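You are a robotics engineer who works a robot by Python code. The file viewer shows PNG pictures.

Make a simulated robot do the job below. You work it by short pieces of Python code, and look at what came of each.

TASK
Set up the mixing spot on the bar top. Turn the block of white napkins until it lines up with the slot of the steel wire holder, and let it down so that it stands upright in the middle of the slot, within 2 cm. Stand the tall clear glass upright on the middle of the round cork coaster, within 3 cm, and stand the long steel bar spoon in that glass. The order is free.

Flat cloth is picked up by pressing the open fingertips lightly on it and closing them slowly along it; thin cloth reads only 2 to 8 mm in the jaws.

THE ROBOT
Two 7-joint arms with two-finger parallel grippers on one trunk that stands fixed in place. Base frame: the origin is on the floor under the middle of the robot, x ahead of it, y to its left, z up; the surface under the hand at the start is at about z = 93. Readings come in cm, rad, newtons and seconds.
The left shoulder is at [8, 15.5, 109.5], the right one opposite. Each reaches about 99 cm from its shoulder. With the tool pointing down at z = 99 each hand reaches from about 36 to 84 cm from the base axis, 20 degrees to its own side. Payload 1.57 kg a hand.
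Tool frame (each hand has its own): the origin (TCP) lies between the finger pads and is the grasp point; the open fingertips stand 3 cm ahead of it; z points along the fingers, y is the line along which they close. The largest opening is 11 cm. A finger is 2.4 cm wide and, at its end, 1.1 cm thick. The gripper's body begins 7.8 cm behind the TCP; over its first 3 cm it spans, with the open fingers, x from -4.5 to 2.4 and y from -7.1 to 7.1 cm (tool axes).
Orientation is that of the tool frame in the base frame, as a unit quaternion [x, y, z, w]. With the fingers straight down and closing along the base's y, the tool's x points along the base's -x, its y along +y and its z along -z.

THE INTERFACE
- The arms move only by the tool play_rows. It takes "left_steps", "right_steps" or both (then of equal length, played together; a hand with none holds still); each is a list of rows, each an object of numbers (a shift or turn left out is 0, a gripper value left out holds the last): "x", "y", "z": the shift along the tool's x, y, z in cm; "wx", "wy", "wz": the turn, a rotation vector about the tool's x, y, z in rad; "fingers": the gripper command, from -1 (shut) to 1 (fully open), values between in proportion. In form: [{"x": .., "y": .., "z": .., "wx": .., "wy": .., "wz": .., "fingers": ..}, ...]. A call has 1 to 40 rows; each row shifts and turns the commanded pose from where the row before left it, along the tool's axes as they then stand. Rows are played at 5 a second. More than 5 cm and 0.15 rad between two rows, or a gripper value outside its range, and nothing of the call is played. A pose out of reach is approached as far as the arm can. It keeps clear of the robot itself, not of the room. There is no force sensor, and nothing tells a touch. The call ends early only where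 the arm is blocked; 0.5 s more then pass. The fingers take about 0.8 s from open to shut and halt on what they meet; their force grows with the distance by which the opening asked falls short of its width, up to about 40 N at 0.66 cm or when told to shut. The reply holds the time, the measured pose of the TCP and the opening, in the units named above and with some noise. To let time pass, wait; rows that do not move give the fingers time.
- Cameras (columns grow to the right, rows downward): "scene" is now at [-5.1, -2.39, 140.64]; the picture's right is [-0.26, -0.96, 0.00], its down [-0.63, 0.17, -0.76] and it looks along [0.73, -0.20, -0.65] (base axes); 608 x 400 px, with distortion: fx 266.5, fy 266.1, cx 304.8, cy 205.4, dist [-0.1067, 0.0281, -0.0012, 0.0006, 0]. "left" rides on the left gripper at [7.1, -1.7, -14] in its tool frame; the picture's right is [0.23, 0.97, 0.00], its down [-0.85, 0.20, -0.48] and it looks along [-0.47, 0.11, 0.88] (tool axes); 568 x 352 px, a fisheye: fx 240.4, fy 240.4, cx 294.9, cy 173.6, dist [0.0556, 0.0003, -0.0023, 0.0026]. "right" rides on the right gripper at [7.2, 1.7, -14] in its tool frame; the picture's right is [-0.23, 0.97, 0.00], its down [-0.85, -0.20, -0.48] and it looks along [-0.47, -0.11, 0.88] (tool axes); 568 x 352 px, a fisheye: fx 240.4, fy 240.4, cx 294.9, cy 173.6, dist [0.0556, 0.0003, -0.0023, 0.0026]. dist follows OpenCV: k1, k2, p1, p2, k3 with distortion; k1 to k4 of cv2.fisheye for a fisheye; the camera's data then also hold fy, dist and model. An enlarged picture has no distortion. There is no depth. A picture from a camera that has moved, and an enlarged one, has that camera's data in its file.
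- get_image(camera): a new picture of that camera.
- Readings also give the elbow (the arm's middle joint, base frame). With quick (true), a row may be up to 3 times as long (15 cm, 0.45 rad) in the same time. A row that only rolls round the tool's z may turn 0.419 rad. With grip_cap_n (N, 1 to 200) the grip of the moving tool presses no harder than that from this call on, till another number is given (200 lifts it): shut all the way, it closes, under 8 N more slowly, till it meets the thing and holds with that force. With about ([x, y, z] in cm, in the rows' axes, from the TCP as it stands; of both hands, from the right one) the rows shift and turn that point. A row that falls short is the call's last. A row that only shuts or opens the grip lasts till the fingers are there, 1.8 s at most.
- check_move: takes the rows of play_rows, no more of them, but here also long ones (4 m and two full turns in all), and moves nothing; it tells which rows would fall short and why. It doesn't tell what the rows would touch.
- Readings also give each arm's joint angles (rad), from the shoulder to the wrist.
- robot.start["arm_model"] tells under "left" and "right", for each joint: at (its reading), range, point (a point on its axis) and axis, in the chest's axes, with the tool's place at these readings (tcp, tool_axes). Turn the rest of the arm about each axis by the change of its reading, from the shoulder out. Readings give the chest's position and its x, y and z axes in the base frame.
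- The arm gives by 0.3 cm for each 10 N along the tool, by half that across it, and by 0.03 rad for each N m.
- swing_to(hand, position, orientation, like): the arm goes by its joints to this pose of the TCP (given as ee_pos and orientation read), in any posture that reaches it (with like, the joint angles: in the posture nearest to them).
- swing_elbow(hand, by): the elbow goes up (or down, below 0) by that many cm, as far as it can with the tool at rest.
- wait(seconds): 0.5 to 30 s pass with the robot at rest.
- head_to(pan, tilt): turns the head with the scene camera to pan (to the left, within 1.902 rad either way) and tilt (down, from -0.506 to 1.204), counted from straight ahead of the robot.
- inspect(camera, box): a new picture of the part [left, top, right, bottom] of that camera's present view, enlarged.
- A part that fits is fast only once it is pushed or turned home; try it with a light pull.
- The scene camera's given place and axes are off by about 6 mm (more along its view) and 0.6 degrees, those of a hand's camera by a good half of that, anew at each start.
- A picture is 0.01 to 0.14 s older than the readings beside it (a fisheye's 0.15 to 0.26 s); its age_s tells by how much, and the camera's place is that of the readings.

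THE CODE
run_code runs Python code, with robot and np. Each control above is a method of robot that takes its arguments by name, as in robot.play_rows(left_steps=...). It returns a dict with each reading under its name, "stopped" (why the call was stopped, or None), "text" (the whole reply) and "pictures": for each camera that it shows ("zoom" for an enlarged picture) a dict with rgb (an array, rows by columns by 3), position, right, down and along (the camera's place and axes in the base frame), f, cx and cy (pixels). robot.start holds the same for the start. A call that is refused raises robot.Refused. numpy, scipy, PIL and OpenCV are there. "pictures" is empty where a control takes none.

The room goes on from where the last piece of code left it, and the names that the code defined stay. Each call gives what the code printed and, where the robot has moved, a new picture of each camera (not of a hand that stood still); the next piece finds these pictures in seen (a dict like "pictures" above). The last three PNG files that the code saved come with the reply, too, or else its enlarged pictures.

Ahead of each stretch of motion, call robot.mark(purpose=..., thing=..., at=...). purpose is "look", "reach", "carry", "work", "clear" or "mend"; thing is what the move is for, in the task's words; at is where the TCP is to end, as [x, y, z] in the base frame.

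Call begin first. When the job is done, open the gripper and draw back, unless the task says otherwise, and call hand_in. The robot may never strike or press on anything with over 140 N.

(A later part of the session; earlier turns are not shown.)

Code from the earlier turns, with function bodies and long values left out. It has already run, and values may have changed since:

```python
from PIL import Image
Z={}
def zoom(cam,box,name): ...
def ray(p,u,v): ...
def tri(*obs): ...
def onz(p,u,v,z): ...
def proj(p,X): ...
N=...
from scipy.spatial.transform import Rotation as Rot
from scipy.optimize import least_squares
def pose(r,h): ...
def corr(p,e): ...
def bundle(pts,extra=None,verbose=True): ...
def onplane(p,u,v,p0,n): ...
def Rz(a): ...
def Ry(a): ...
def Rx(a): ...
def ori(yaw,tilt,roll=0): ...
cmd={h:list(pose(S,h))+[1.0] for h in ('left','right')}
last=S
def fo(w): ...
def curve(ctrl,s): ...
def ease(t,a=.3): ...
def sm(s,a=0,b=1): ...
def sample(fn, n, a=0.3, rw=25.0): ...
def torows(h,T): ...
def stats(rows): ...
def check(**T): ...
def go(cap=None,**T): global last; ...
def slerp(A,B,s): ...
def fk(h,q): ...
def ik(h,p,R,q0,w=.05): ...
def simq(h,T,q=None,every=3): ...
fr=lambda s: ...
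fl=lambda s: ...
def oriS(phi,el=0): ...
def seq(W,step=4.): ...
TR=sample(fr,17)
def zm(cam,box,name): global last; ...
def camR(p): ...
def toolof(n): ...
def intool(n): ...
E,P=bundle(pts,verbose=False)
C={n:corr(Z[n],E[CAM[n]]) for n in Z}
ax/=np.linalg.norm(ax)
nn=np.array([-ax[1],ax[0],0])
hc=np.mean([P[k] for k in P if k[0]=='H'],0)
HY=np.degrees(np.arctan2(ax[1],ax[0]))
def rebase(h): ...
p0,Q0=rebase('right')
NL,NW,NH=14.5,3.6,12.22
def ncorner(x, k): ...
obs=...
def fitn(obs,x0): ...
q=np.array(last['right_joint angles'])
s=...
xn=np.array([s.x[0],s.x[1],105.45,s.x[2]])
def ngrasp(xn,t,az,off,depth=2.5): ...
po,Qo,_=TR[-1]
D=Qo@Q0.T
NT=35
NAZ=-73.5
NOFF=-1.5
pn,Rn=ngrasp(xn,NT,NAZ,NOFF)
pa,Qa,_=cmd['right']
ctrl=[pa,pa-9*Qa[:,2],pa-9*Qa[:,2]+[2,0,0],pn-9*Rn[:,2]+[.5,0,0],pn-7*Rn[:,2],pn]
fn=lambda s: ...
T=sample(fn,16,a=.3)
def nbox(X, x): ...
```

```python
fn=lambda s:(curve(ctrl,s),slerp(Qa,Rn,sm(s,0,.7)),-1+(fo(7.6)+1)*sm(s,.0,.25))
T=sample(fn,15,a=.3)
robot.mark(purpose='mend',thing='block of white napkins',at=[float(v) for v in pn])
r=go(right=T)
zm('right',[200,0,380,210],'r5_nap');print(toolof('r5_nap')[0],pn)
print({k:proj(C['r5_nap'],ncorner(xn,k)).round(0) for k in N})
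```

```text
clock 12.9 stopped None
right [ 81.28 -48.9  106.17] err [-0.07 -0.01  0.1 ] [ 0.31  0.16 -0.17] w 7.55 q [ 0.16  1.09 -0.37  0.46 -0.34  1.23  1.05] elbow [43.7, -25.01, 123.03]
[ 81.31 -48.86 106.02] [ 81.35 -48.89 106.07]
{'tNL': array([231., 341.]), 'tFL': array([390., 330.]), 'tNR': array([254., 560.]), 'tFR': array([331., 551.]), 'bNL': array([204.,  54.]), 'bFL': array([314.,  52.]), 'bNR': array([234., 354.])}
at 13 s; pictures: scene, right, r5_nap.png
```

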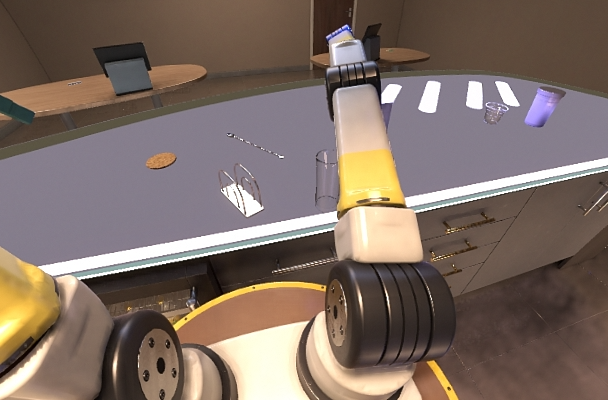

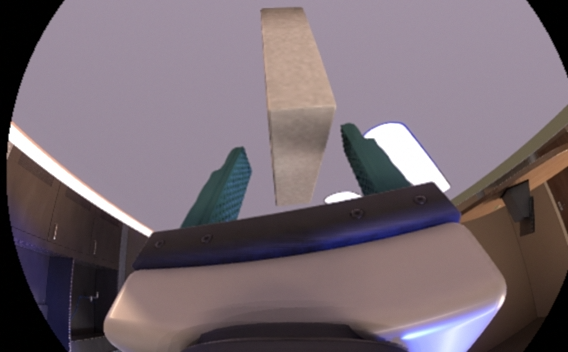

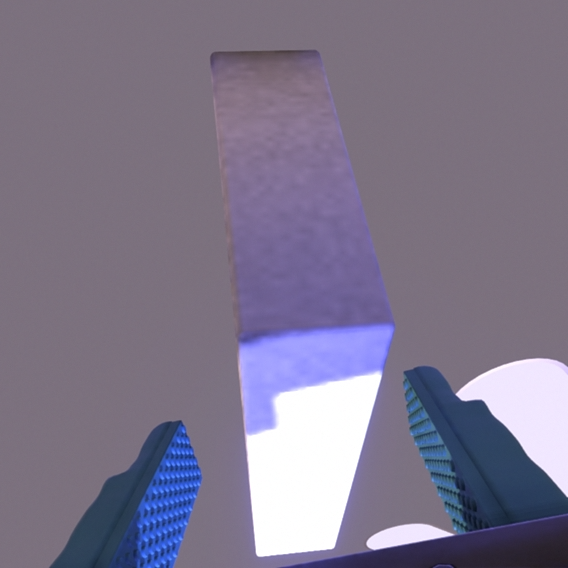

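```python
robot.mark(purpose='reach',thing='block of white napkins',at=[float(v) for v in pn])
r=go(cap=30,right=[(pn,Rn,-1)])
zm('right',[200,0,380,210],'r6_nap');print(toolof('r6_nap')[0],pn)
zm('left',[50,105,140,215],'l6_nap')
```

```text
clock 15.2 stopped None
right [ 81.29 -48.86 106.19] err [-0.06  0.03  0.12] [ 0.24  0.08 -0.15] w 3.1 q [ 0.16  1.09 -0.37  0.47 -0.34  1.22  1.05] elbow [43.68, -25.22, 123.09]
[ 81.32 -48.82 106.04] [ 81.35 -48.89 106.07]
at 15 s; pictures: scene, right, r6_nap.png, l6_nap.png
```

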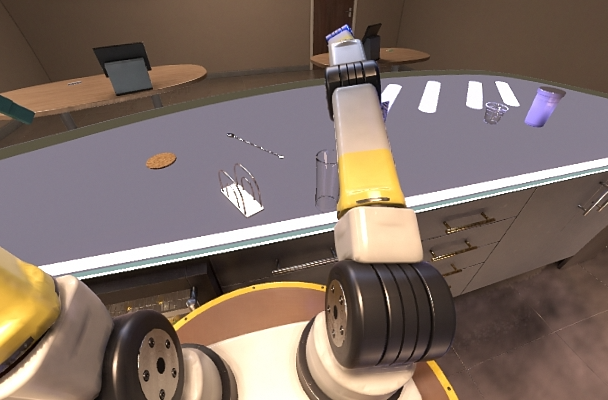

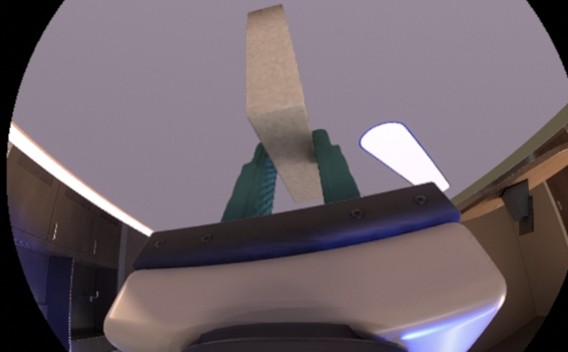

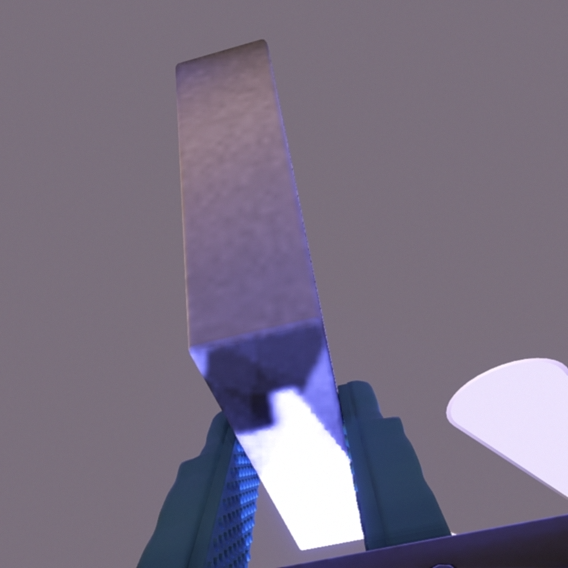

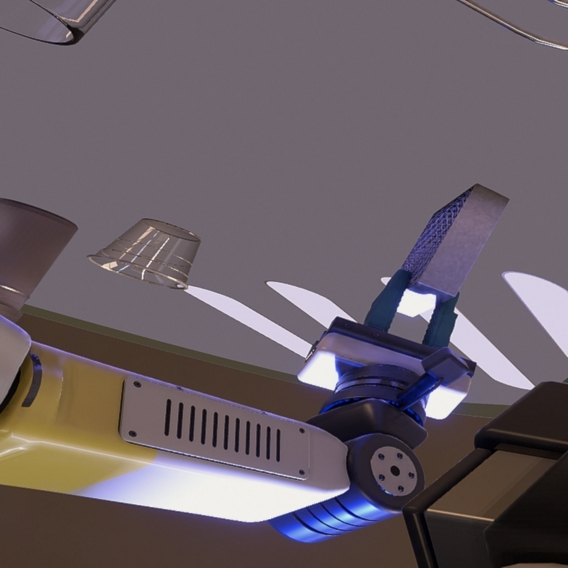

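```python
def bcorner(k): return np.array([NL/2*(1 if k[2]=='R' else -1),NW/2*(1 if k[1]=='F' else -1),0 if k[0]=='t' else -NH])
def fitheld(obs,x0):
    def f(x):
        R=Rot.from_rotvec(x[3:]).as_matrix()
        return np.concatenate([(proj(intool(n),x[:3]+R@bcorner(k))-[u,v])*500/Z[n]['f'] for n,k,u,v in obs])
    s=least_squares(f,x0);print('res',s.fun);return s.x
pt,Rt=toolof('r6_nap')
x0=np.r_[Rt.T@(xn[:3]-pt),Rot.from_matrix(Rt.T@Rz(NAZ)).as_rotvec()]
xh=fitheld([('r6_nap','bNL',175,65),('r6_nap','bFL',266,39),('r6_nap','tNL',190,349),('r6_nap','tFL',323,318),('r6_nap','tNR',300,551),('r6_nap','tFR',366,541)],x0)
Bt=Rot.from_rotvec(xh[3:]).as_matrix();print('in tool',xh[:3],'world',pt+Rt@xh[:3],Rot.from_matrix(Rt@Bt).as_euler('ZYX',degrees=True))
print('depth of finger corner',[(Bt.T@(np.array([sx*1.17,0,3])-xh[:3])) for sx in (1,-1)])
Rh=ori(HY,NT);bt=np.array([xh[0],0,xh[2]])
ph=np.array([hc[0],hc[1],0])-Rh@bt;ph[2]=pn[2]+.37;print(ph)
hov=ph+[0,0,11.3]
ctrl=[pn,pn+[-1.5,1,4],pn+[-8,6,14],np.array([64,-22,120.]),hov+[2,-7,1.5],hov]
fn=lambda s:(curve(ctrl,s),slerp(Rn,Rh,sm(s,.1,.97)),-1)
T=sample(fn,28,a=.3)
simq('right',T,every=2)
print(stats(torows('right',T)),robot.check_move(right_steps=torows('right',T))['text'])
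for p,Q,f in T[::2]:
    cs=np.array([p+Q@(xh[:3]+Bt@bcorner(a+b+c)) for a in 'b' for b in 'NF' for c in 'LR'])
    print(cs[:,2].min().round(1),'to glass',np.linalg.norm(cs[:,:2]-P['Grim'][:2],axis=1).min().round(1),'to holder',np.linalg.norm(cs.mean(0)[:2]-hc[:2]).round(1))
```

```text
res [-5.02  4.64  7.06  1.16 -9.17  1.72  7.95 -1.8  -4.97 -2.02  3.82 -5.79]
in tool [-1.47  0.    2.19] world [ 82.02 -51.17 105.07] [-73.67  -0.02   0.05]
depth of finger corner [array([-1.71, -0.01, -2.17]), array([ 0.21, -0.  , -0.83])]
[ 52.19  -1.39 106.44]
0 [ 81.28 -48.85 106.23] [ 0.17  1.12 -0.37  0.4  -0.34  1.25  1.04] 0.0 elb [ 44.16 -25.21 121.76] wr [ 77.32 -35.49 126.13]
2 [ 80.48 -48.22 107.91] [ 0.14  1.05 -0.38  0.52 -0.35  1.22  1.06] 0.0 elb [ 43.29 -24.39 124.59] wr [ 76.52 -34.85 127.81]
4 [ 78.47 -46.13 110.85] [ 0.06  0.89 -0.39  0.77 -0.38  1.13  1.07] 0.0 elb [ 40.58 -22.44 130.53] wr [ 73.95 -32.95 130.75]
6 [ 75.85 -42.77 113.53] [-0.02  0.7  -0.38  1.07 -0.43  0.98  1.01] 0.0 elb [ 35.98 -20.79 136.7 ] wr [ 69.47 -30.38 133.44]
8 [ 73.1  -38.76 115.55] [-0.08  0.52 -0.34  1.31 -0.48  0.86  0.92] 0.0 elb [ 30.84 -20.16 141.23] wr [ 64.49 -27.8  135.45]
10 [ 70.42 -34.55 116.95] [-0.11  0.38 -0.29  1.5  -0.51  0.77  0.81] 0.0 elb [ 26.01 -20.26 144.18] wr [ 59.82 -25.5  136.86]
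12 [ 67.78 -30.22 117.92] [-0.11  0.26 -0.23  1.65 -0.5   0.7   0.67] 0.0 elb [ 21.71 -20.65 146.04] wr [ 55.6  -23.44 137.82]
14 [ 65.15 -25.77 118.56] [-0.11  0.16 -0.17  1.77 -0.44  0.64  0.5 ] 0.0 elb [ 17.99 -21.03 147.17] wr [ 51.88 -21.51 138.46]
16 [ 62.5  -21.2  118.92] [-0.12  0.08 -0.11  1.87 -0.35  0.61  0.31] 0.0 elb [ 14.88 -21.25 147.82] wr [ 48.65 -19.56 138.82]
18 [ 59.8  -16.48 119.04] [-0.14  0.01 -0.07  1.95 -0.24  0.59  0.11] 0.0 elb [ 12.37 -21.35 148.17] wr [ 45.89 -17.44 138.94]
20 [ 57.06 -11.59 118.92] [-0.19 -0.03 -0.04  2.02 -0.14  0.58 -0.05] 0.0 elb [ 10.49 -21.42 148.33] wr [ 43.53 -14.94 138.82]
22 [ 54.59  -6.96 118.57] [-0.24 -0.06 -0.    2.07 -0.09  0.57 -0.13] 0.0 elb [  9.39 -21.41 148.38] wr [ 41.62 -12.06 138.47]
24 [ 52.89  -3.34 118.1 ] [-0.27 -0.07  0.05  2.11 -0.11  0.55 -0.08] 0.0 elb [  9.08 -21.25 148.42] wr [ 40.23  -9.18 138.  ]
26 [ 52.24  -1.55 117.77] [-0.29 -0.06  0.08  2.12 -0.16  0.54  0.01] 0.0 elb [  9.22 -21.05 148.44] wr [ 39.59  -7.43 137.67]
27 [ 52.19  -1.39 117.74] [-0.29 -0.06  0.09  2.12 -0.17  0.54  0.02] 0.0 elb [  9.25 -21.03 148.44] wr [ 39.55  -7.27 137.64]
(np.float64(2.8123979792369673), np.float64(0.09956618632525253)) every row is in reach
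93.0 to glass 39.7 to holder 57.9
94.7 to glass 38.7 to holder 57.0
97.6 to glass 35.8 to holder 54.2
100.3 to glass 31.6 to holder 50.0
102.3 to glass 27.0 to holder 45.2
103.7 to glass 22.7 to holder 40.1
104.7 to glass 18.6 to holder 34.8
105.3 to glass 14.9 to holder 29.3
105.7 to glass 11.8 to holder 23.6
105.8 to glass 9.9 to holder 17.8
105.7 to glass 10.2 to holder 11.8
105.4 to glass 12.5 to holder 6.2
104.9 to glass 15.3 to holder 2.1
104.6 to glass 16.9 to holder 0.2
at 15 s; pictures: scene
```

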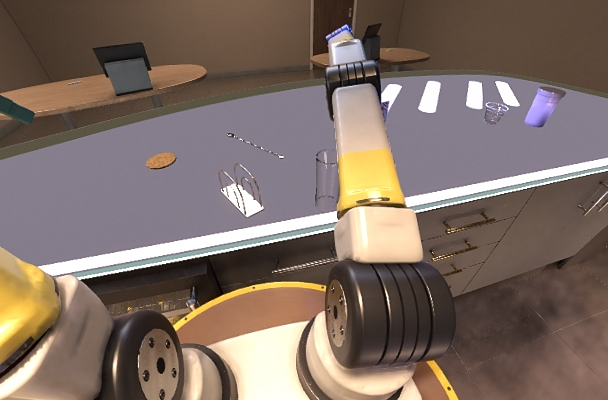

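```python
NW=3.12
xh=fitheld([('r6_nap','bNL',175,65),('r6_nap','bFL',266,39),('r6_nap','tNL',190,349),('r6_nap','tFL',323,318),('r6_nap','tNR',300,551),('r6_nap','tFR',366,541)],x0)
Bt=Rot.from_rotvec(xh[3:]).as_matrix();print('in tool',xh[:3],'world',pt+Rt@xh[:3],Rot.from_matrix(Rt@Bt).as_euler('ZYX',degrees=True))
bt=np.array([xh[0],0,xh[2]])
ph=np.array([hc[0],hc[1],0])-Rh@bt;ph[2]=pn[2]+.37;print(ph)
hov=ph+[0,0,11.3]
ctrl=[pn,pn+[-1.5,1,4],pn+[-6,6,14],np.array([66,-20,120.]),hov+[3,-6,1.5],hov]
fn=lambda s:(curve(ctrl,s),slerp(Rn,Rh,sm(s,.1,.97)),-1)
T=sample(fn,26,a=.3)
print(stats(torows('right',T)))
robot.mark(purpose='carry',thing='block of white napkins',at=[float(v) for v in ph])
r=go(right=T)
zm('right',[200,0,380,210],'r7_nap');print(toolof('r7_nap')[0],hov)
zm('left',[75,15,195,150],'l7_nap')
zm('scene',[190,100,300,225],'s7_nap')
```

```text
res [-0.13  0.21  0.39  0.15 -0.88  0.02  0.72  0.01 -0.18  0.86  0.09 -1.42]
in tool [-1.42  0.04  1.86] world [ 81.99 -50.94 105.32] [-73.84  -0.24  -0.15]
[ 52.4   -1.29 106.44]
(np.float64(3.0211825906828964), np.float64(0.10608482586311734))
clock 21.2 stopped None
right [ 52.39  -1.4  118.04] err [-0.01 -0.11  0.3 ] [-0.07 -0.18 -0.04] w 3.1 q [-0.28 -0.07  0.1   2.12 -0.17  0.54  0.02] elbow [9.06, -21.16, 148.24]
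[ 52.34  -1.36 117.82] [ 52.4   -1.29 117.74]
at 21 s; pictures: scene, right, r7_nap.png, l7_nap.png, s7_nap.png
```

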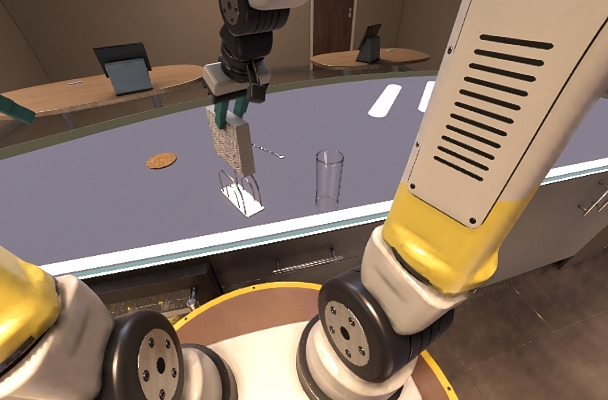

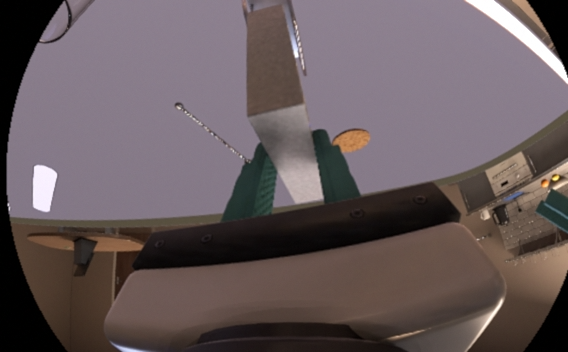

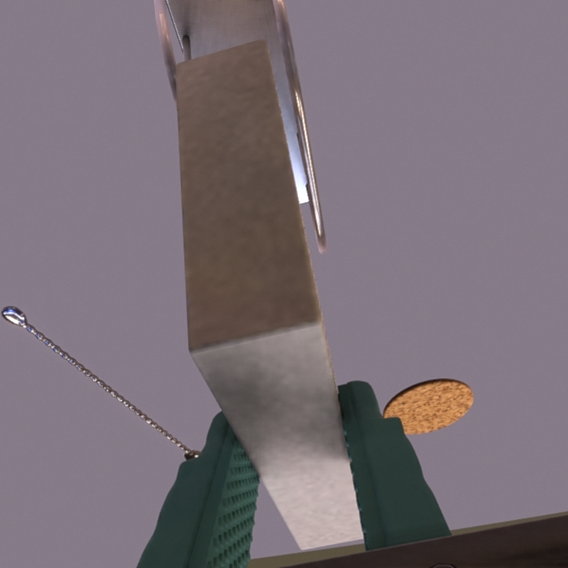

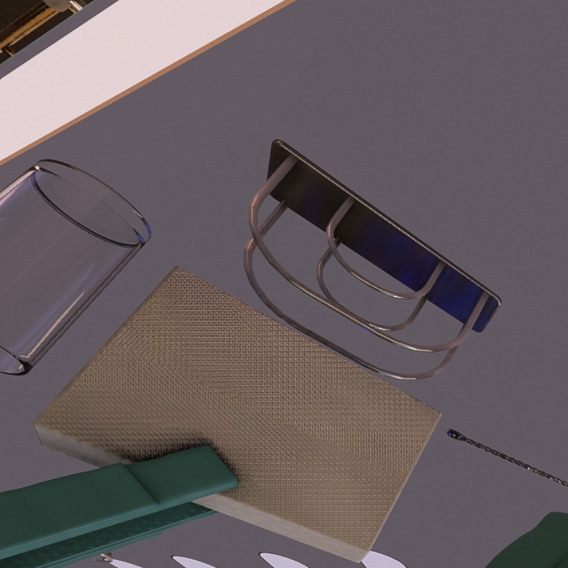

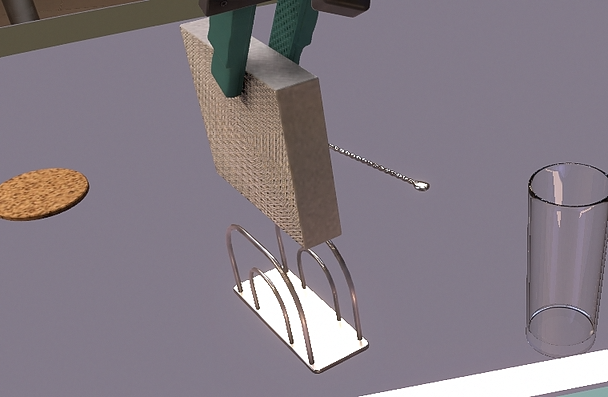

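```python
zm('right',[232,0,322,85],'r7_hold')
pt,Rt=toolof('r7_nap')
def held(k): return pt+Rt@(xh[:3]+Bt@bcorner(k))
def hl(X): return np.array([(X-hc)@ax,(X-hc)@nn,X[2]])
for k in ['bNL','bFL','bNR','bFR','tNL','tFL','tFR']: print(k,hl(held(k)),proj(C['s7_nap'],held(k)).round(0),proj(C['l7_nap'],held(k)).round(0),proj(C['r7_hold'],held(k)).round(0))
print('bFL',hl(tri((C['s7_nap'],308,250),(C['l7_nap'],178,266),(C['r7_nap'],266,39))[0]))
print('bFR',hl(tri((C['s7_nap'],217,172),(C['l7_nap'],442,413))[0]))
for k in P:
    if k[0]=='H': print(k,proj(C['r7_hold'],P[k]).round(0),proj(C['s7_nap'],P[k]).round(0),proj(C['l7_nap'],P[k]).round(0))
from PIL import ImageDraw
im=Image.fromarray(Z['r7_hold']['rgb']);d=ImageDraw.Draw(im)
for sy in (1,-1):
    for a,z in [(-6.27,93.6),(-6.2,98),(-5.4,100.3),(-3.7,101.8),(-1.6,102.3),(0,102.3),(1.6,102.3),(3.7,101.8),(5.4,100.3),(6.2,98),(6.27,93.6)]:
        X=hc+a*ax+sy*2.33*nn;X[2]=z;u,v=proj(C['r7_hold'],X);d.ellipse([u-2,v-2,u+2,v+2],fill=(0,255,0))
im.save('ov.png')
```

```text
bNL [ -7.25  -1.59 104.85] [342. 236.] [179. 292.] [120. 110.]
bFL [ -7.23   1.53 104.83] [305. 252.] [179. 263.] [320.  53.]
bNR [  7.25  -1.68 104.96] [251. 162.] [429. 427.] [331. 731.]
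bFR [  7.27   1.44 104.94] [217. 174.] [441. 411.] [448. 705.]
tNL [ -7.35  -1.5  117.07] [318.  80.] [ 45. 441.] [151. 729.]
tFL [ -7.33   1.62 117.05] [275.  94.] [ 35. 418.] [445. 661.]
tFR [  7.17   1.52 117.16] [179.  27.] [367. 548.] [ 537. 1144.]
bFL [ -7.27   1.42 104.96]
bFR [  7.37   1.37 105.03]
HNL [ 314. -194.] [312. 363.] [296. 158.]
HNR [  92. -124.] [360. 338.] [288. 203.]
HFL [416. 378.] [241. 291.] [486. 293.]
HFR [264. 419.] [286. 272.] [469. 323.]
HsNL [350.   2.] [292. 343.] [353. 199.]
HsNR [148.  60.] [339. 320.] [341. 239.]
HsFL [396. 269.] [258. 309.] [444. 263.]
HsFR [229. 314.] [304. 287.] [427. 296.]
at 21 s; pictures: r7_hold.png, ov.png
```

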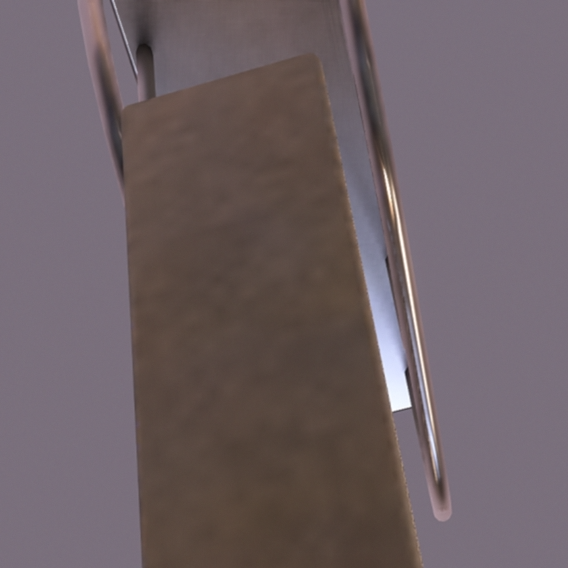

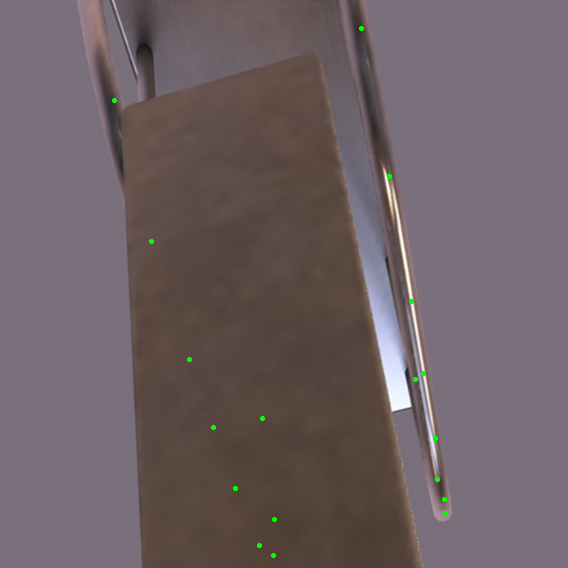

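```python
pa=cmd['right'][0].copy();ph=pa+[0,0,-11.35]+0.05*nn
T=sample(lambda s:(pa+(ph-pa)*s,Rh,-1),11,a=.45)
robot.mark(purpose='carry',thing='block of white napkins',at=[float(v) for v in ph])
r=go(right=T)
zm('right',[200,0,380,210],'r8_nap');print(toolof('r8_nap')[0],ph)
zm('left',[85,15,195,125],'l8_nap')
zm('scene',[195,130,295,225],'s8_nap')
```

```text
clock 23.7 stopped None
right [ 52.14  -1.33 106.58] err [-0.24 -0.08  0.19] [-0.07 -0.18 -0.04] w 3.1 q [-0.28  0.08  0.05  2.33 -0.43  0.19  0.26] elbow [14.59, -19.68, 148.19]
[ 52.27  -1.3  106.63] [ 52.38  -1.25 106.39]
at 24 s; pictures: scene, right, r8_nap.png, l8_nap.png, s8_nap.png
```

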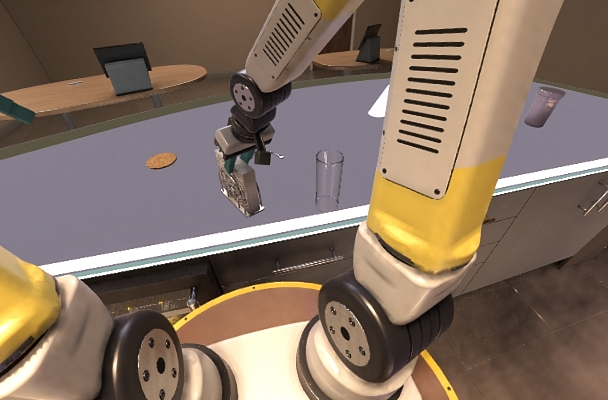

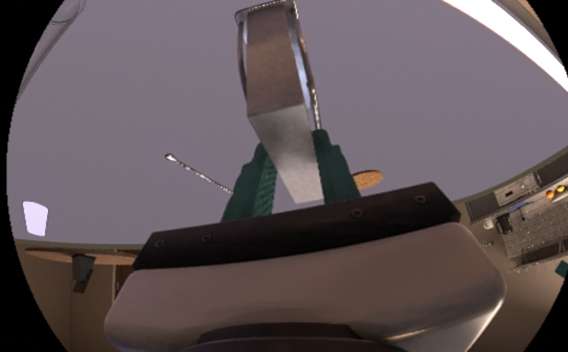

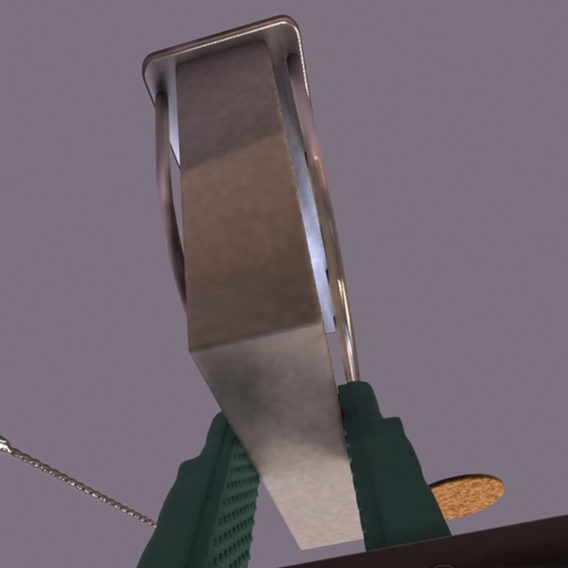

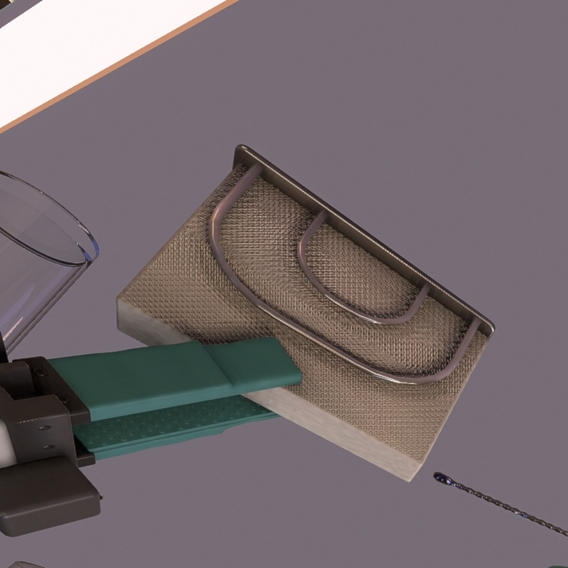

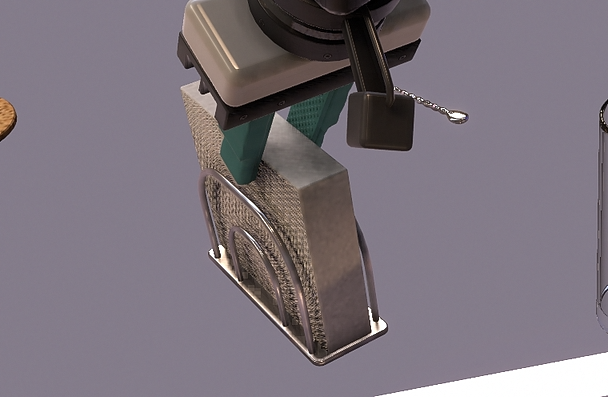

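```python
ZT=93.2
GT=38;Rg=ori(45,GT);pg=np.array([45.83,-21.83,103.9]);pg_pre=pg-9*Rg[:,2]
pa=cmd['right'][0].copy();pb=pa+[-2.2,-1.2,7.5]
T1=[(pa,Rh,fo(6.2))]+sample(lambda s:(curve([pa,pa+[-1,-.5,3.5],pb],s),Rh,fo(6.2)),5,a=.45)
ctrl=[pb,pb+[-3,-5,3],pg_pre+[-1,4,9],pg_pre-5*Rg[:,2],pg_pre]
T2=sample(lambda s:(curve(ctrl,s),slerp(Rh,Rg,s),fo(6.2)+(1-fo(6.2))*sm(s,.05,.5)),14,a=.3)
def gdist(X,c=P['Grim']):
    return np.hypot(max(np.linalg.norm(X[:2]-c[:2])-3.2,0),max(X[2]-c[2],0))
xb=[hc[0],hc[1],105.85,HY]
for p,Q,f in T1+T2+[(pg_pre+(pg-pg_pre)*s,Rg,1) for s in (.3,.6,1)]:
    w=(f+1)*2.75;pp=[p+Q@[sx*1.2,sy*(w+t),z] for sx in(-1,1) for sy in(-1,1) for t in(0,1.1) for z in(3,1.5,0,-3,-6)]+[p+Q@[x,y,-7.8] for x in(-4.5,0,2.4) for y in(-7,-3,0,3,7)]+[p+Q@[x,y,-11] for x in(6,10) for y in(0,4)]
    print(p,round(2*w,1),round(min(gdist(X) for X in pp),1),round(min(nbox(X,xb) for X in pp),1))
simq('right',T1+T2+[(pg,Rg,1)])
print(stats(torows('right',T1+T2)),robot.check_move(right_steps=torows('right',T1+T2+[(pg,Rg,1)]))['text'])
```

```text
[ 52.38  -1.25 106.39] 6.2 9.5 1.5
[ 52.2   -1.34 107.01] 6.2 9.6 1.5
[ 51.64  -1.63 108.96] 6.2 10.2 1.5
[ 50.94  -2.02 111.34] 6.2 11.3 2.8
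[ 50.36  -2.34 113.28] 6.2 12.5 4.5
[ 50.18  -2.45 113.89] 6.2 13.0 5.1
[ 50.02  -2.71 114.04] 6.2 12.9 5.2
[ 49.46  -3.71 114.54] 6.2 12.8 5.6
[ 48.53  -5.5  115.27] 6.5 11.3 6.3
[ 47.38  -7.87 116.  ] 7.3 9.2 7.2
[ 46.2  -10.43 116.58] 8.4 7.2 8.6
[ 45.07 -13.06 116.96] 9.6 6.0 10.3
[ 43.98 -15.72 117.13] 10.5 5.9 11.9
[ 42.96 -18.4  117.04] 11.0 5.8 13.5
[ 42.04 -21.06 116.62] 11.0 5.4 15.4
[ 41.31 -23.61 115.69] 11.0 5.0 17.1
[ 41.02 -25.56 114.09] 11.0 5.0 18.2
[ 41.34 -26.13 112.29] 11.0 4.1 18.1
[ 41.78 -25.88 111.25] 11.0 3.4 17.6
[ 41.91 -25.75 110.99] 11.0 3.2 17.4
[ 43.09 -24.57 108.86] 11.0 2.4 15.5
[ 44.26 -23.4  106.74] 11.0 2.3 13.8
[ 45.83 -21.83 103.9 ] 11.0 2.3 11.7
0 [ 52.38  -1.25 106.39] [-0.27  0.09  0.06  2.32 -0.41  0.19  0.23] 0.0 elb [ 15.2  -19.41 148.  ] wr [ 39.74  -7.13 126.29]
3 [ 50.94  -2.02 111.34] [-0.26 -0.03  0.09  2.28 -0.22  0.34  0.05] 0.0 elb [ 10.63 -20.69 148.42] wr [ 38.29  -7.9  131.24]
6 [ 50.02  -2.71 114.04] [-0.27 -0.09  0.07  2.26 -0.16  0.42 -0.02] 0.0 elb [  8.21 -21.4  148.41] wr [ 37.4   -8.65 133.93]
9 [ 47.38  -7.87 116.  ] [-0.33 -0.23 -0.12  2.29  0.03  0.52 -0.37] 0.0 elb [  3.38 -23.74 147.7 ] wr [ 35.   -14.7  135.76]
12 [ 43.98 -15.72 117.13] [-0.38 -0.37 -0.39  2.31  0.11  0.66 -0.71] 0.0 elb [ -1.63 -26.89 145.91] wr [ 31.97 -23.61 136.73]
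15 [ 41.31 -23.61 115.69] [-0.46 -0.45 -0.71  2.29  0.12  0.78 -1.05] 0.0 elb [ -3.76 -29.78 144.22] wr [ 29.88 -32.76 135.09]
18 [ 41.78 -25.88 111.25] [-0.66 -0.41 -1.04  2.3   0.16  0.75 -1.31] 0.0 elb [ -0.86 -32.32 143.94] wr [ 31.14 -36.38 130.41]
20 [ 45.83 -21.83 103.9 ] [-0.55  0.03 -1.05  2.38  0.91  0.69 -2.03] 0.02 elb [ 12.51 -22.86 147.9 ] wr [ 35.24 -32.39 123.07]
(np.float64(2.885190080133773), np.float64(0.04393710791736649)) every row is in reach
at 24 s; pictures: scene
```

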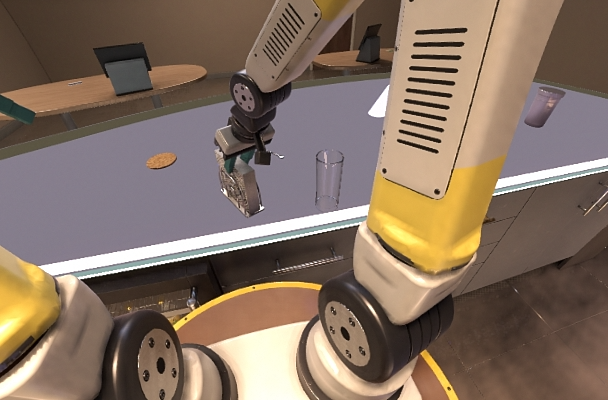

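```python
robot.mark(purpose='clear',thing='block of white napkins',at=[float(v) for v in pb])
r=go(right=T1)
if not r['stopped'] and r['right_width']>5.5:
    robot.mark(purpose='reach',thing='tall clear glass',at=[float(v) for v in pg])
    r=go(right=T2)
    zm('right',[205,0,385,190],'r9_glass');print(toolof('r9_glass')[0],pg_pre,proj(C['r9_glass'],P['Grim']))
    zm('scene',[195,130,295,225],'s9_nap')
```

```text
clock 26.0 stopped None
right [ 49.99  -2.24 114.02] err [-0.19  0.21  0.13] [-0.2  -0.09 -0.07] w 6.22 q [-0.26 -0.09  0.1   2.26 -0.19  0.42  0.03] elbow [8.47, -21.17, 148.82]
clock 29.8 stopped None
right [ 41.74 -25.7  111.09] err [-0.17  0.05  0.1 ] [-0.03  0.1  -0.21] w 11.0 q [-0.58 -0.37 -0.99  2.31  0.24  0.76 -1.4 ] elbow [-0.56, -30.76, 144.79]
[ 41.9  -25.74 110.89] [ 41.91 -25.75 110.99] [297.88 501.64]
at 30 s; pictures: scene, right, r9_glass.png, s9_nap.png
```

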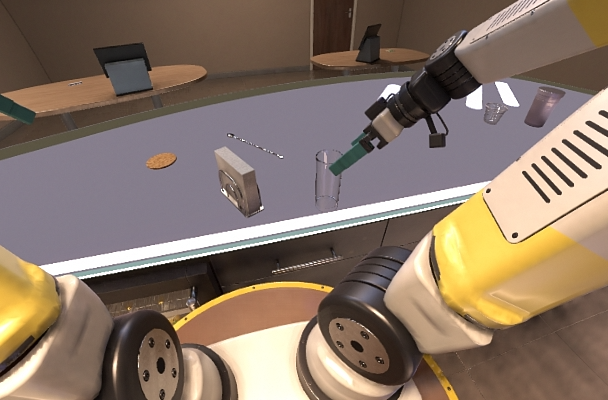

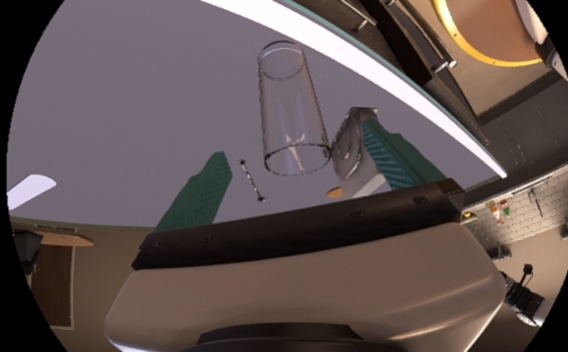

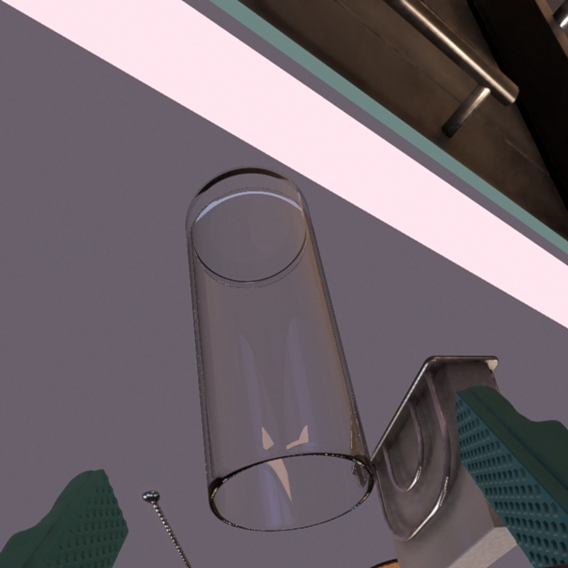

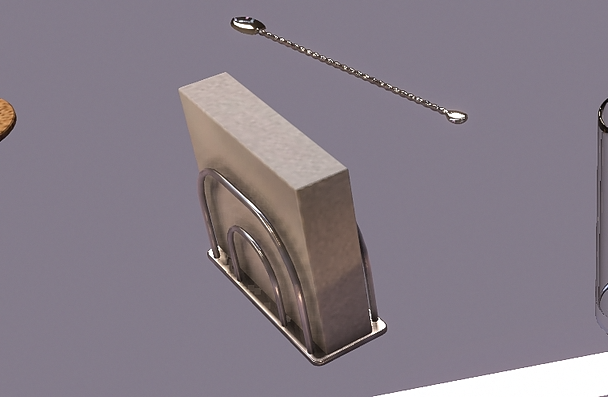

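```python
def circ(c,r,n=180): a=np.linspace(0,2*np.pi,n);return np.array(c)+r*np.c_[np.cos(a),np.sin(a),0*a]
def fitcirc(obs,x0,fixz=None,fixr=None):
    def f(x):
        z=x[2] if fixz is None else fixz;r=x[3] if fixr is None else fixr;o=[]
        for n,u,v in obs:
            c,d=ray(C[n],u,v);X=c+d*(z-c[2])/d[2];e=X[:2]-x[:2];L=np.linalg.norm(e);g=e/L
            o.append((L-r)/np.sqrt(1+(g@d[:2]/d[2])**2))
        return np.r_[o,1e-3*(x[2:]-x0[2:])]
    s=least_squares(f,np.array(x0,float));print(s.x,s.fun);return s.x
g=fitcirc([('r9_glass',*uv) for uv in [(208,497),(375,474),(288,453),(280,532),(230,471),(345,455),(235,526),(340,517)]],[45.8,-21.8,108.2,3.2])
print('in tool',Rg.T@(np.r_[g[:2],pg[2]]-pg))
if np.linalg.norm(g[:2]-pg[:2])<.7:
    pg[:2]=(pg[:2]+g[:2])/2
    T=sample(lambda s:(pg_pre+(pg-pg_pre)*s,Rg,1+(fo(9)-1)*s),7,a=.45)
    r=go(right=T)
    zm('right',[205,0,385,230],'r10_glass');print(toolof('r10_glass')[0],pg)
```

```text
[ 30.6  -34.63 117.74   0.04] [-0.    0.   -0.    0.    0.   -0.   -0.    0.    0.01 -0.  ]
in tool [ 15.62   1.71 -12.2 ]
at 30 s; pictures: none, as the robot has not moved
```

```python
g=fitcirc([('r9_glass',*uv) for uv in [(208,497),(375,474),(288,453),(280,532),(230,471),(345,455),(235,526),(340,517)]],[45.8,-21.8,108.2,3.2],fixz=108.2)
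print('in tool',Rg.T@(np.r_[g[:2],pg[2]]-pg))
if abs((Rg.T@(np.r_[g[:2],pg[2]]-pg))[1])<.5 and np.linalg.norm(g[:2]-pg[:2])<1:
    pg=pg+Rg[:,1]*(Rg.T@(np.r_[g[:2],pg[2]]-pg))[1]*.6
    T=sample(lambda s:(pg_pre+(pg-pg_pre)*s,Rg,1+(fo(9)-1)*s),7,a=.45)
    r=go(right=T)
    zm('right',[205,0,385,230],'r10_glass');print(toolof('r10_glass')[0],pg)
```

```text
[ 45.41 -22.42 108.2    3.1 ] [-0.    0.   -0.01  0.04  0.05 -0.03 -0.05  0.02  0.   -0.  ]
in tool [ 0.56 -0.12 -0.44]
clock 32.4 stopped None
right [ 45.76 -21.96 103.93] err [-0.12 -0.08  0.03] [ 0.07  0.14 -0.18] w 8.99 q [-1.18 -0.22 -1.56  2.39  0.54  0.51 -1.67] elbow [8.1, -30.54, 145.75]
[ 45.83 -21.88 103.88] [ 45.88 -21.88 103.9 ]
at 32 s; pictures: scene, right, r10_glass.png
```

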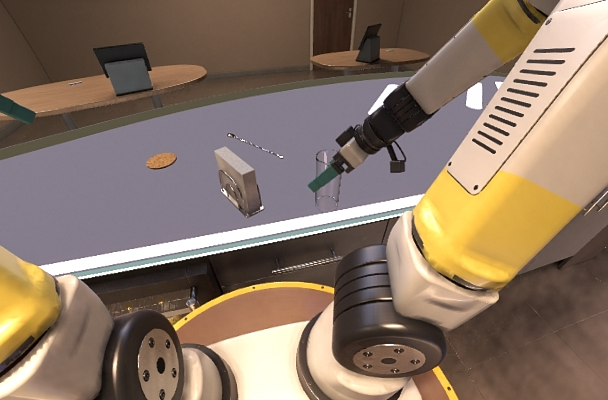

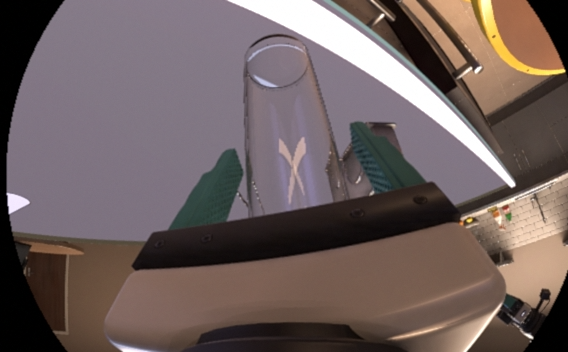

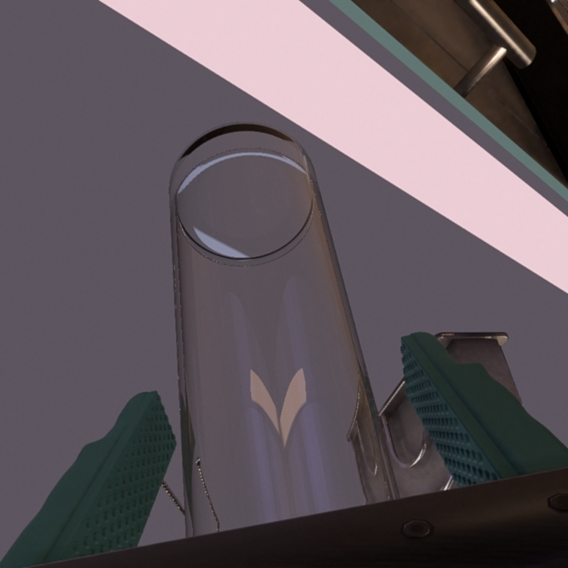

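```python
r=go(cap=20,right=[(pg,Rg,-1)])
zm('right',[205,0,385,230],'r11_glass');print(toolof('r11_glass')[0],pg)
Rc=ori(30,GT);pc=np.array([P['C'][0],P['C'][1],pg[2]+.5]);hovc=pc+[0,0,3.5]
ctrl=[pg,pg+[0,0,9],np.array([68,-22,114.]),np.array([77,2,113.]),hovc+[-2,-4,3],hovc]
T=sample(lambda s:(curve(ctrl,s),slerp(Rg,Rc,sm(s,.1,.9)),-1),27,a=.3)
NW=3.6
for p,Q,f in T[::2]: print(p,round(nbox(p+[0,0,-3],xb)-3.2,1))
simq('right',T+[(pc,Rc,-1)])
print(stats(torows('right',T)),robot.check_move(right_steps=torows('right',T+[(pc,Rc,-1)]))['text'])
```

```text
clock 34.2 stopped None
right [ 45.88 -21.93 103.92] err [-0.   -0.05  0.02] [-0.07  0.08 -0.11] w 6.18 q [-1.19 -0.22 -1.57  2.39  0.54  0.51 -1.67] elbow [8.1, -30.54, 145.75]
[ 45.85 -21.76 103.71] [ 45.88 -21.88 103.9 ]
[ 45.88 -21.88 104.08] 13.9
[ 46.36 -21.86 105.89] 13.8
[ 49.24 -21.36 108.75] 13.1
[ 54.34 -19.47 110.85] 12.5
[ 59.78 -16.09 111.98] 11.9
[ 64.62 -11.73 112.46] 10.1
[ 68.78  -6.7  112.53] 7.9
[ 72.29  -1.19 112.33] 8.1
[ 75.24   4.64 111.9 ] 11.1
[ 77.7   10.69 111.25] 15.5
[ 79.7   16.63 110.36] 19.9
[ 81.13  21.39 109.3 ] 23.8
[ 82.02  24.09 108.3 ] 26.2
[ 82.3   24.73 107.9 ] 26.8
0 [ 45.88 -21.88 104.08] [-1.21 -0.22 -1.58  2.38  0.53  0.51 -1.67] 0.0 elb [  8.62 -30.7  145.79] wr [ 35.29 -32.45 123.22]
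3 [ 47.42 -21.73 107.34] [-1.07 -0.17 -1.41  2.3   0.52  0.61 -1.59] 0.0 elb [  8.39 -28.74 146.55] wr [ 36.83 -32.31 126.49]
6 [ 54.34 -19.47 110.85] [-1.64 -0.2  -1.81  2.11  0.36  0.61 -1.28] 0.01 elb [ 12.35 -29.83 145.88] wr [ 43.52 -29.82 130.  ]
9 [ 62.29 -14.02 112.28] [-2.21 -0.32 -2.15  1.92  0.05  0.55 -0.83] 0.0 elb [ 19.08 -30.66 144.08] wr [ 50.97 -23.81 131.42]
12 [ 68.78  -6.7  112.53] [-2.25 -0.91 -1.57  1.78 -1.18  0.89  0.25] 1.08 elb [ 30.57 -40.67 129.65] wr [ 56.02 -16.73 131.34]
15 [ 73.83   1.7  112.14] [-2.25 -0.95 -1.57  1.87 -1.36  0.76  0.45] 9.31 elb [ 31.12 -41.16 128.36] wr [ 54.54 -15.17 128.77]
18 [ 77.7   10.69 111.25] [-2.25 -0.99 -1.57  1.94 -1.51  0.66  0.62] 17.72 elb [ 31.71 -41.66 126.9 ] wr [ 53.26 -14.1  126.39]
21 [ 80.49  19.23 109.84] [-2.25 -1.06 -1.57  2.   -1.66  0.6   0.74] 25.54 elb [ 32.55 -42.33 124.56] wr [ 52.45 -13.56 123.83]
24 [ 82.02  24.09 108.3 ] [-2.25 -1.16 -1.57  2.02 -1.77  0.6   0.78] 30.02 elb [ 33.64 -43.1  120.93] wr [ 52.5  -13.63 120.92]
27 [ 82.3   24.73 104.4 ] [-2.25 -1.41 -1.57  2.03 -1.98  0.67  0.75] 30.52 elb [ 35.39 -43.74 111.29] wr [ 53.37 -13.86 114.14]
(np.float64(3.2825040830937615), np.float64(0.019014560406700534)) every row is in reach
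at 34 s; pictures: scene, right, r11_glass.png
```

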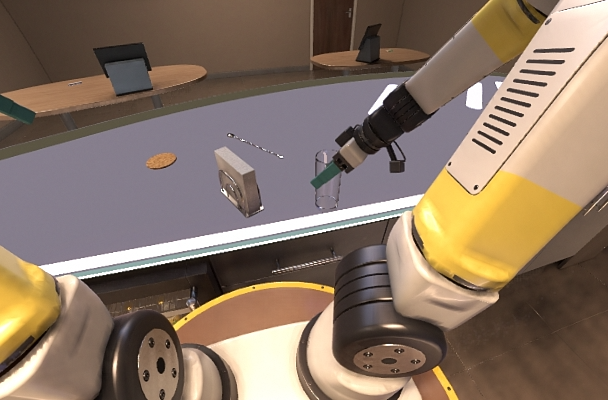

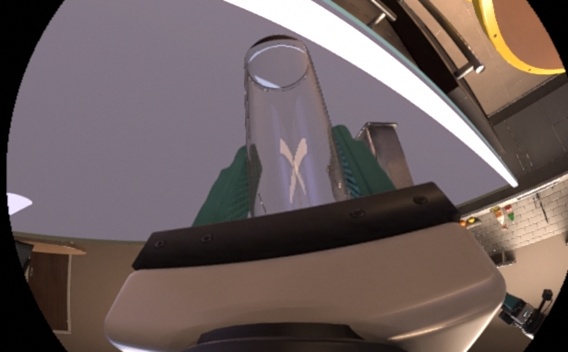

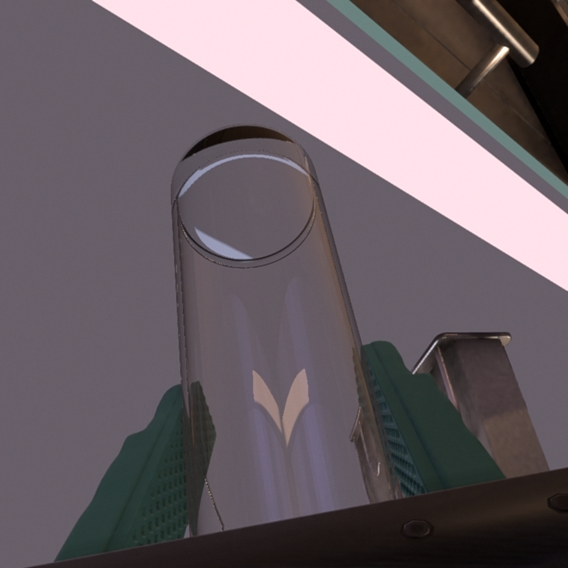

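```python
robot.mark(purpose='carry',thing='tall clear glass',at=[float(v) for v in pc])
r=go(right=T)
zm('right',[205,0,385,230],'r12_glass');print(toolof('r12_glass')[0],hovc)
zm('left',[235,70,345,200],'l12_glass')
```

```text
clock 41.3 stopped None
right [ 82.02  24.95 108.01] err [-0.28  0.22  0.11] [-0.06 -0.09  0.13] w 6.18 q [-0.86  1.2  -1.07  0.8   1.07  0.91 -0.44] elbow [34.93, 7.93, 126.04]
[ 82.12  24.97 107.97] [ 82.3   24.73 107.9 ]
at 41 s; pictures: scene, right, r12_glass.png, l12_glass.png
```

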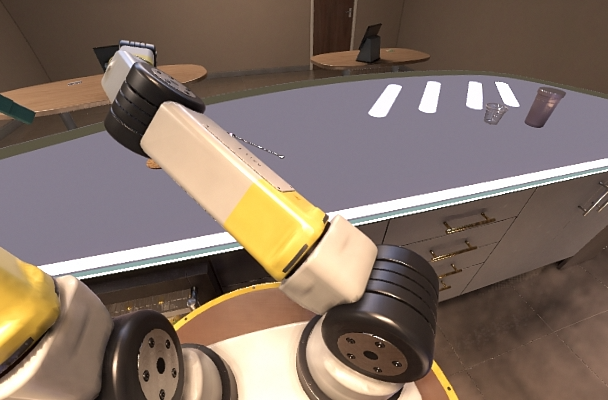

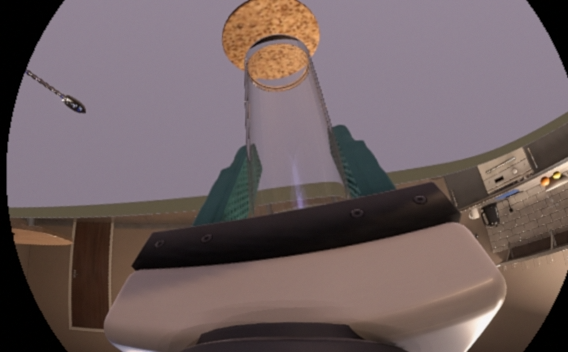

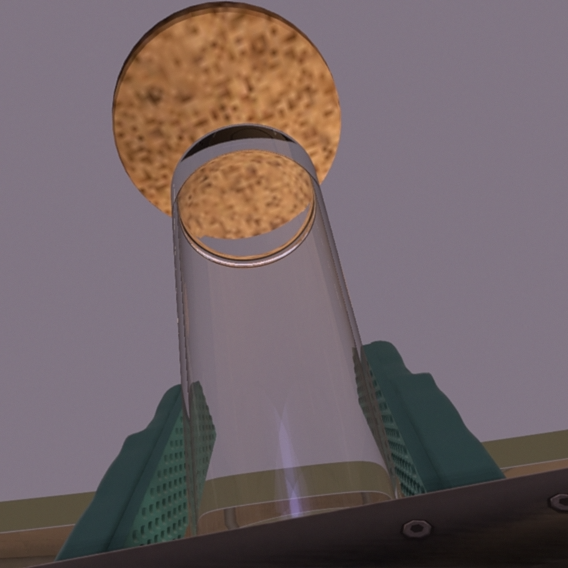

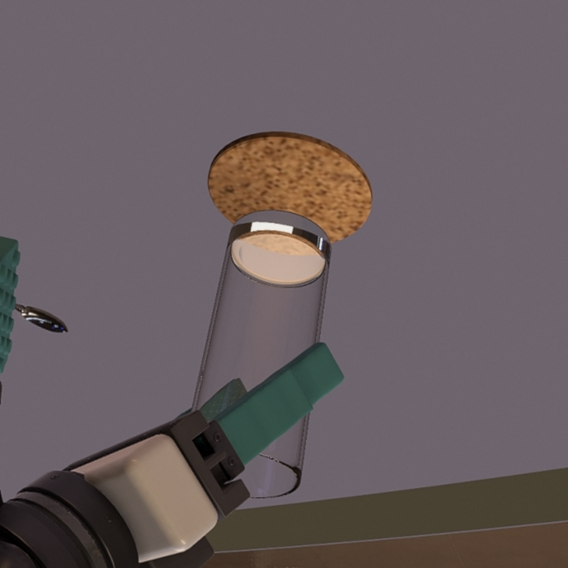

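```python
cobs=[('r12_glass',*uv) for uv in [(114,117),(341,112),(225,7),(172,216),(320,184),(240,239)]]+[('l2_coast',*uv) for uv in [(103,278),(456,320),(260,181),(300,416)]]+[('s_coast',*uv) for uv in [(171,240),(469,176),(310,143),(335,272)]]
cc=fitcirc(cobs,[82.3,24.7,93.7,5])
print('thickness',onplane(C['l2_coast'],255,168,onz(C['l2_coast'],255,181,cc[2]),np.array([.9,-.43,0]))[2]-cc[2],onplane(C['s_coast'],335,283,onz(C['s_coast'],335,272,cc[2]),np.array([.95,.3,0]))[2]-cc[2])
print('inner bottom now',tri((C['r12_glass'],246,207),(C['l12_glass'],279,258)))
print('inner bottom at pick',tri((C['s_glass'],287,299),(C['r_glass'],240,245),(C['l_glass'],412,293),(C['r11_glass'],246,207)))
print('base edge',proj(C['r12_glass'],toolof('r12_glass')[0]+Rz(30)@[-2.9,0,-10.7]),proj(C['r11_glass'],np.array([45.83,-21.83,93.2])+Rz(45)@[-2.9,0,0]))
```

```text
[82.5  24.7  93.73  4.98] [-0.09  0.01  0.09 -0.19 -0.12  0.26  0.01  0.03 -0.03  0.08 -0.06  0.04 -0.    0.04  0.   -0.  ]
thickness -0.42029101142159675 -0.4013397328204462
inner bottom now (array([82.08, 24.85, 98.3 ]), array([0.2, 0.2]))
inner bottom at pick (array([ 45.86, -21.89,  94.01]), array([0.18, 0.1 , 0.06, 0.21]))
base edge [227.46 128.39] [225.86 131.58]
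at 41 s; pictures: none, as the robot has not moved
```

```python
pc=np.array([82.65,24.55,104.25])
T=sample(lambda s:(curve([hovc,np.r_[pc[:2],106],pc],s),Rc,-1),6,a=.5)
r=go(right=T)
zm('right',[205,0,385,230],'r13_glass');print(toolof('r13_glass')[0],pc)
zm('left',[245,70,335,160],'l13_glass')
```

```text
clock 42.8 stopped None
right [ 82.36  24.52 104.4 ] err [-0.29 -0.03  0.15] [-0.06 -0.09  0.13] w 6.18 q [-0.85  1.22 -1.03  0.86  1.09  0.84 -0.49] elbow [35.07, 8.51, 125.12]
[ 82.45  24.59 104.28] [ 82.65  24.55 104.25]
at 43 s; pictures: scene, right, r13_glass.png, l13_glass.png
```

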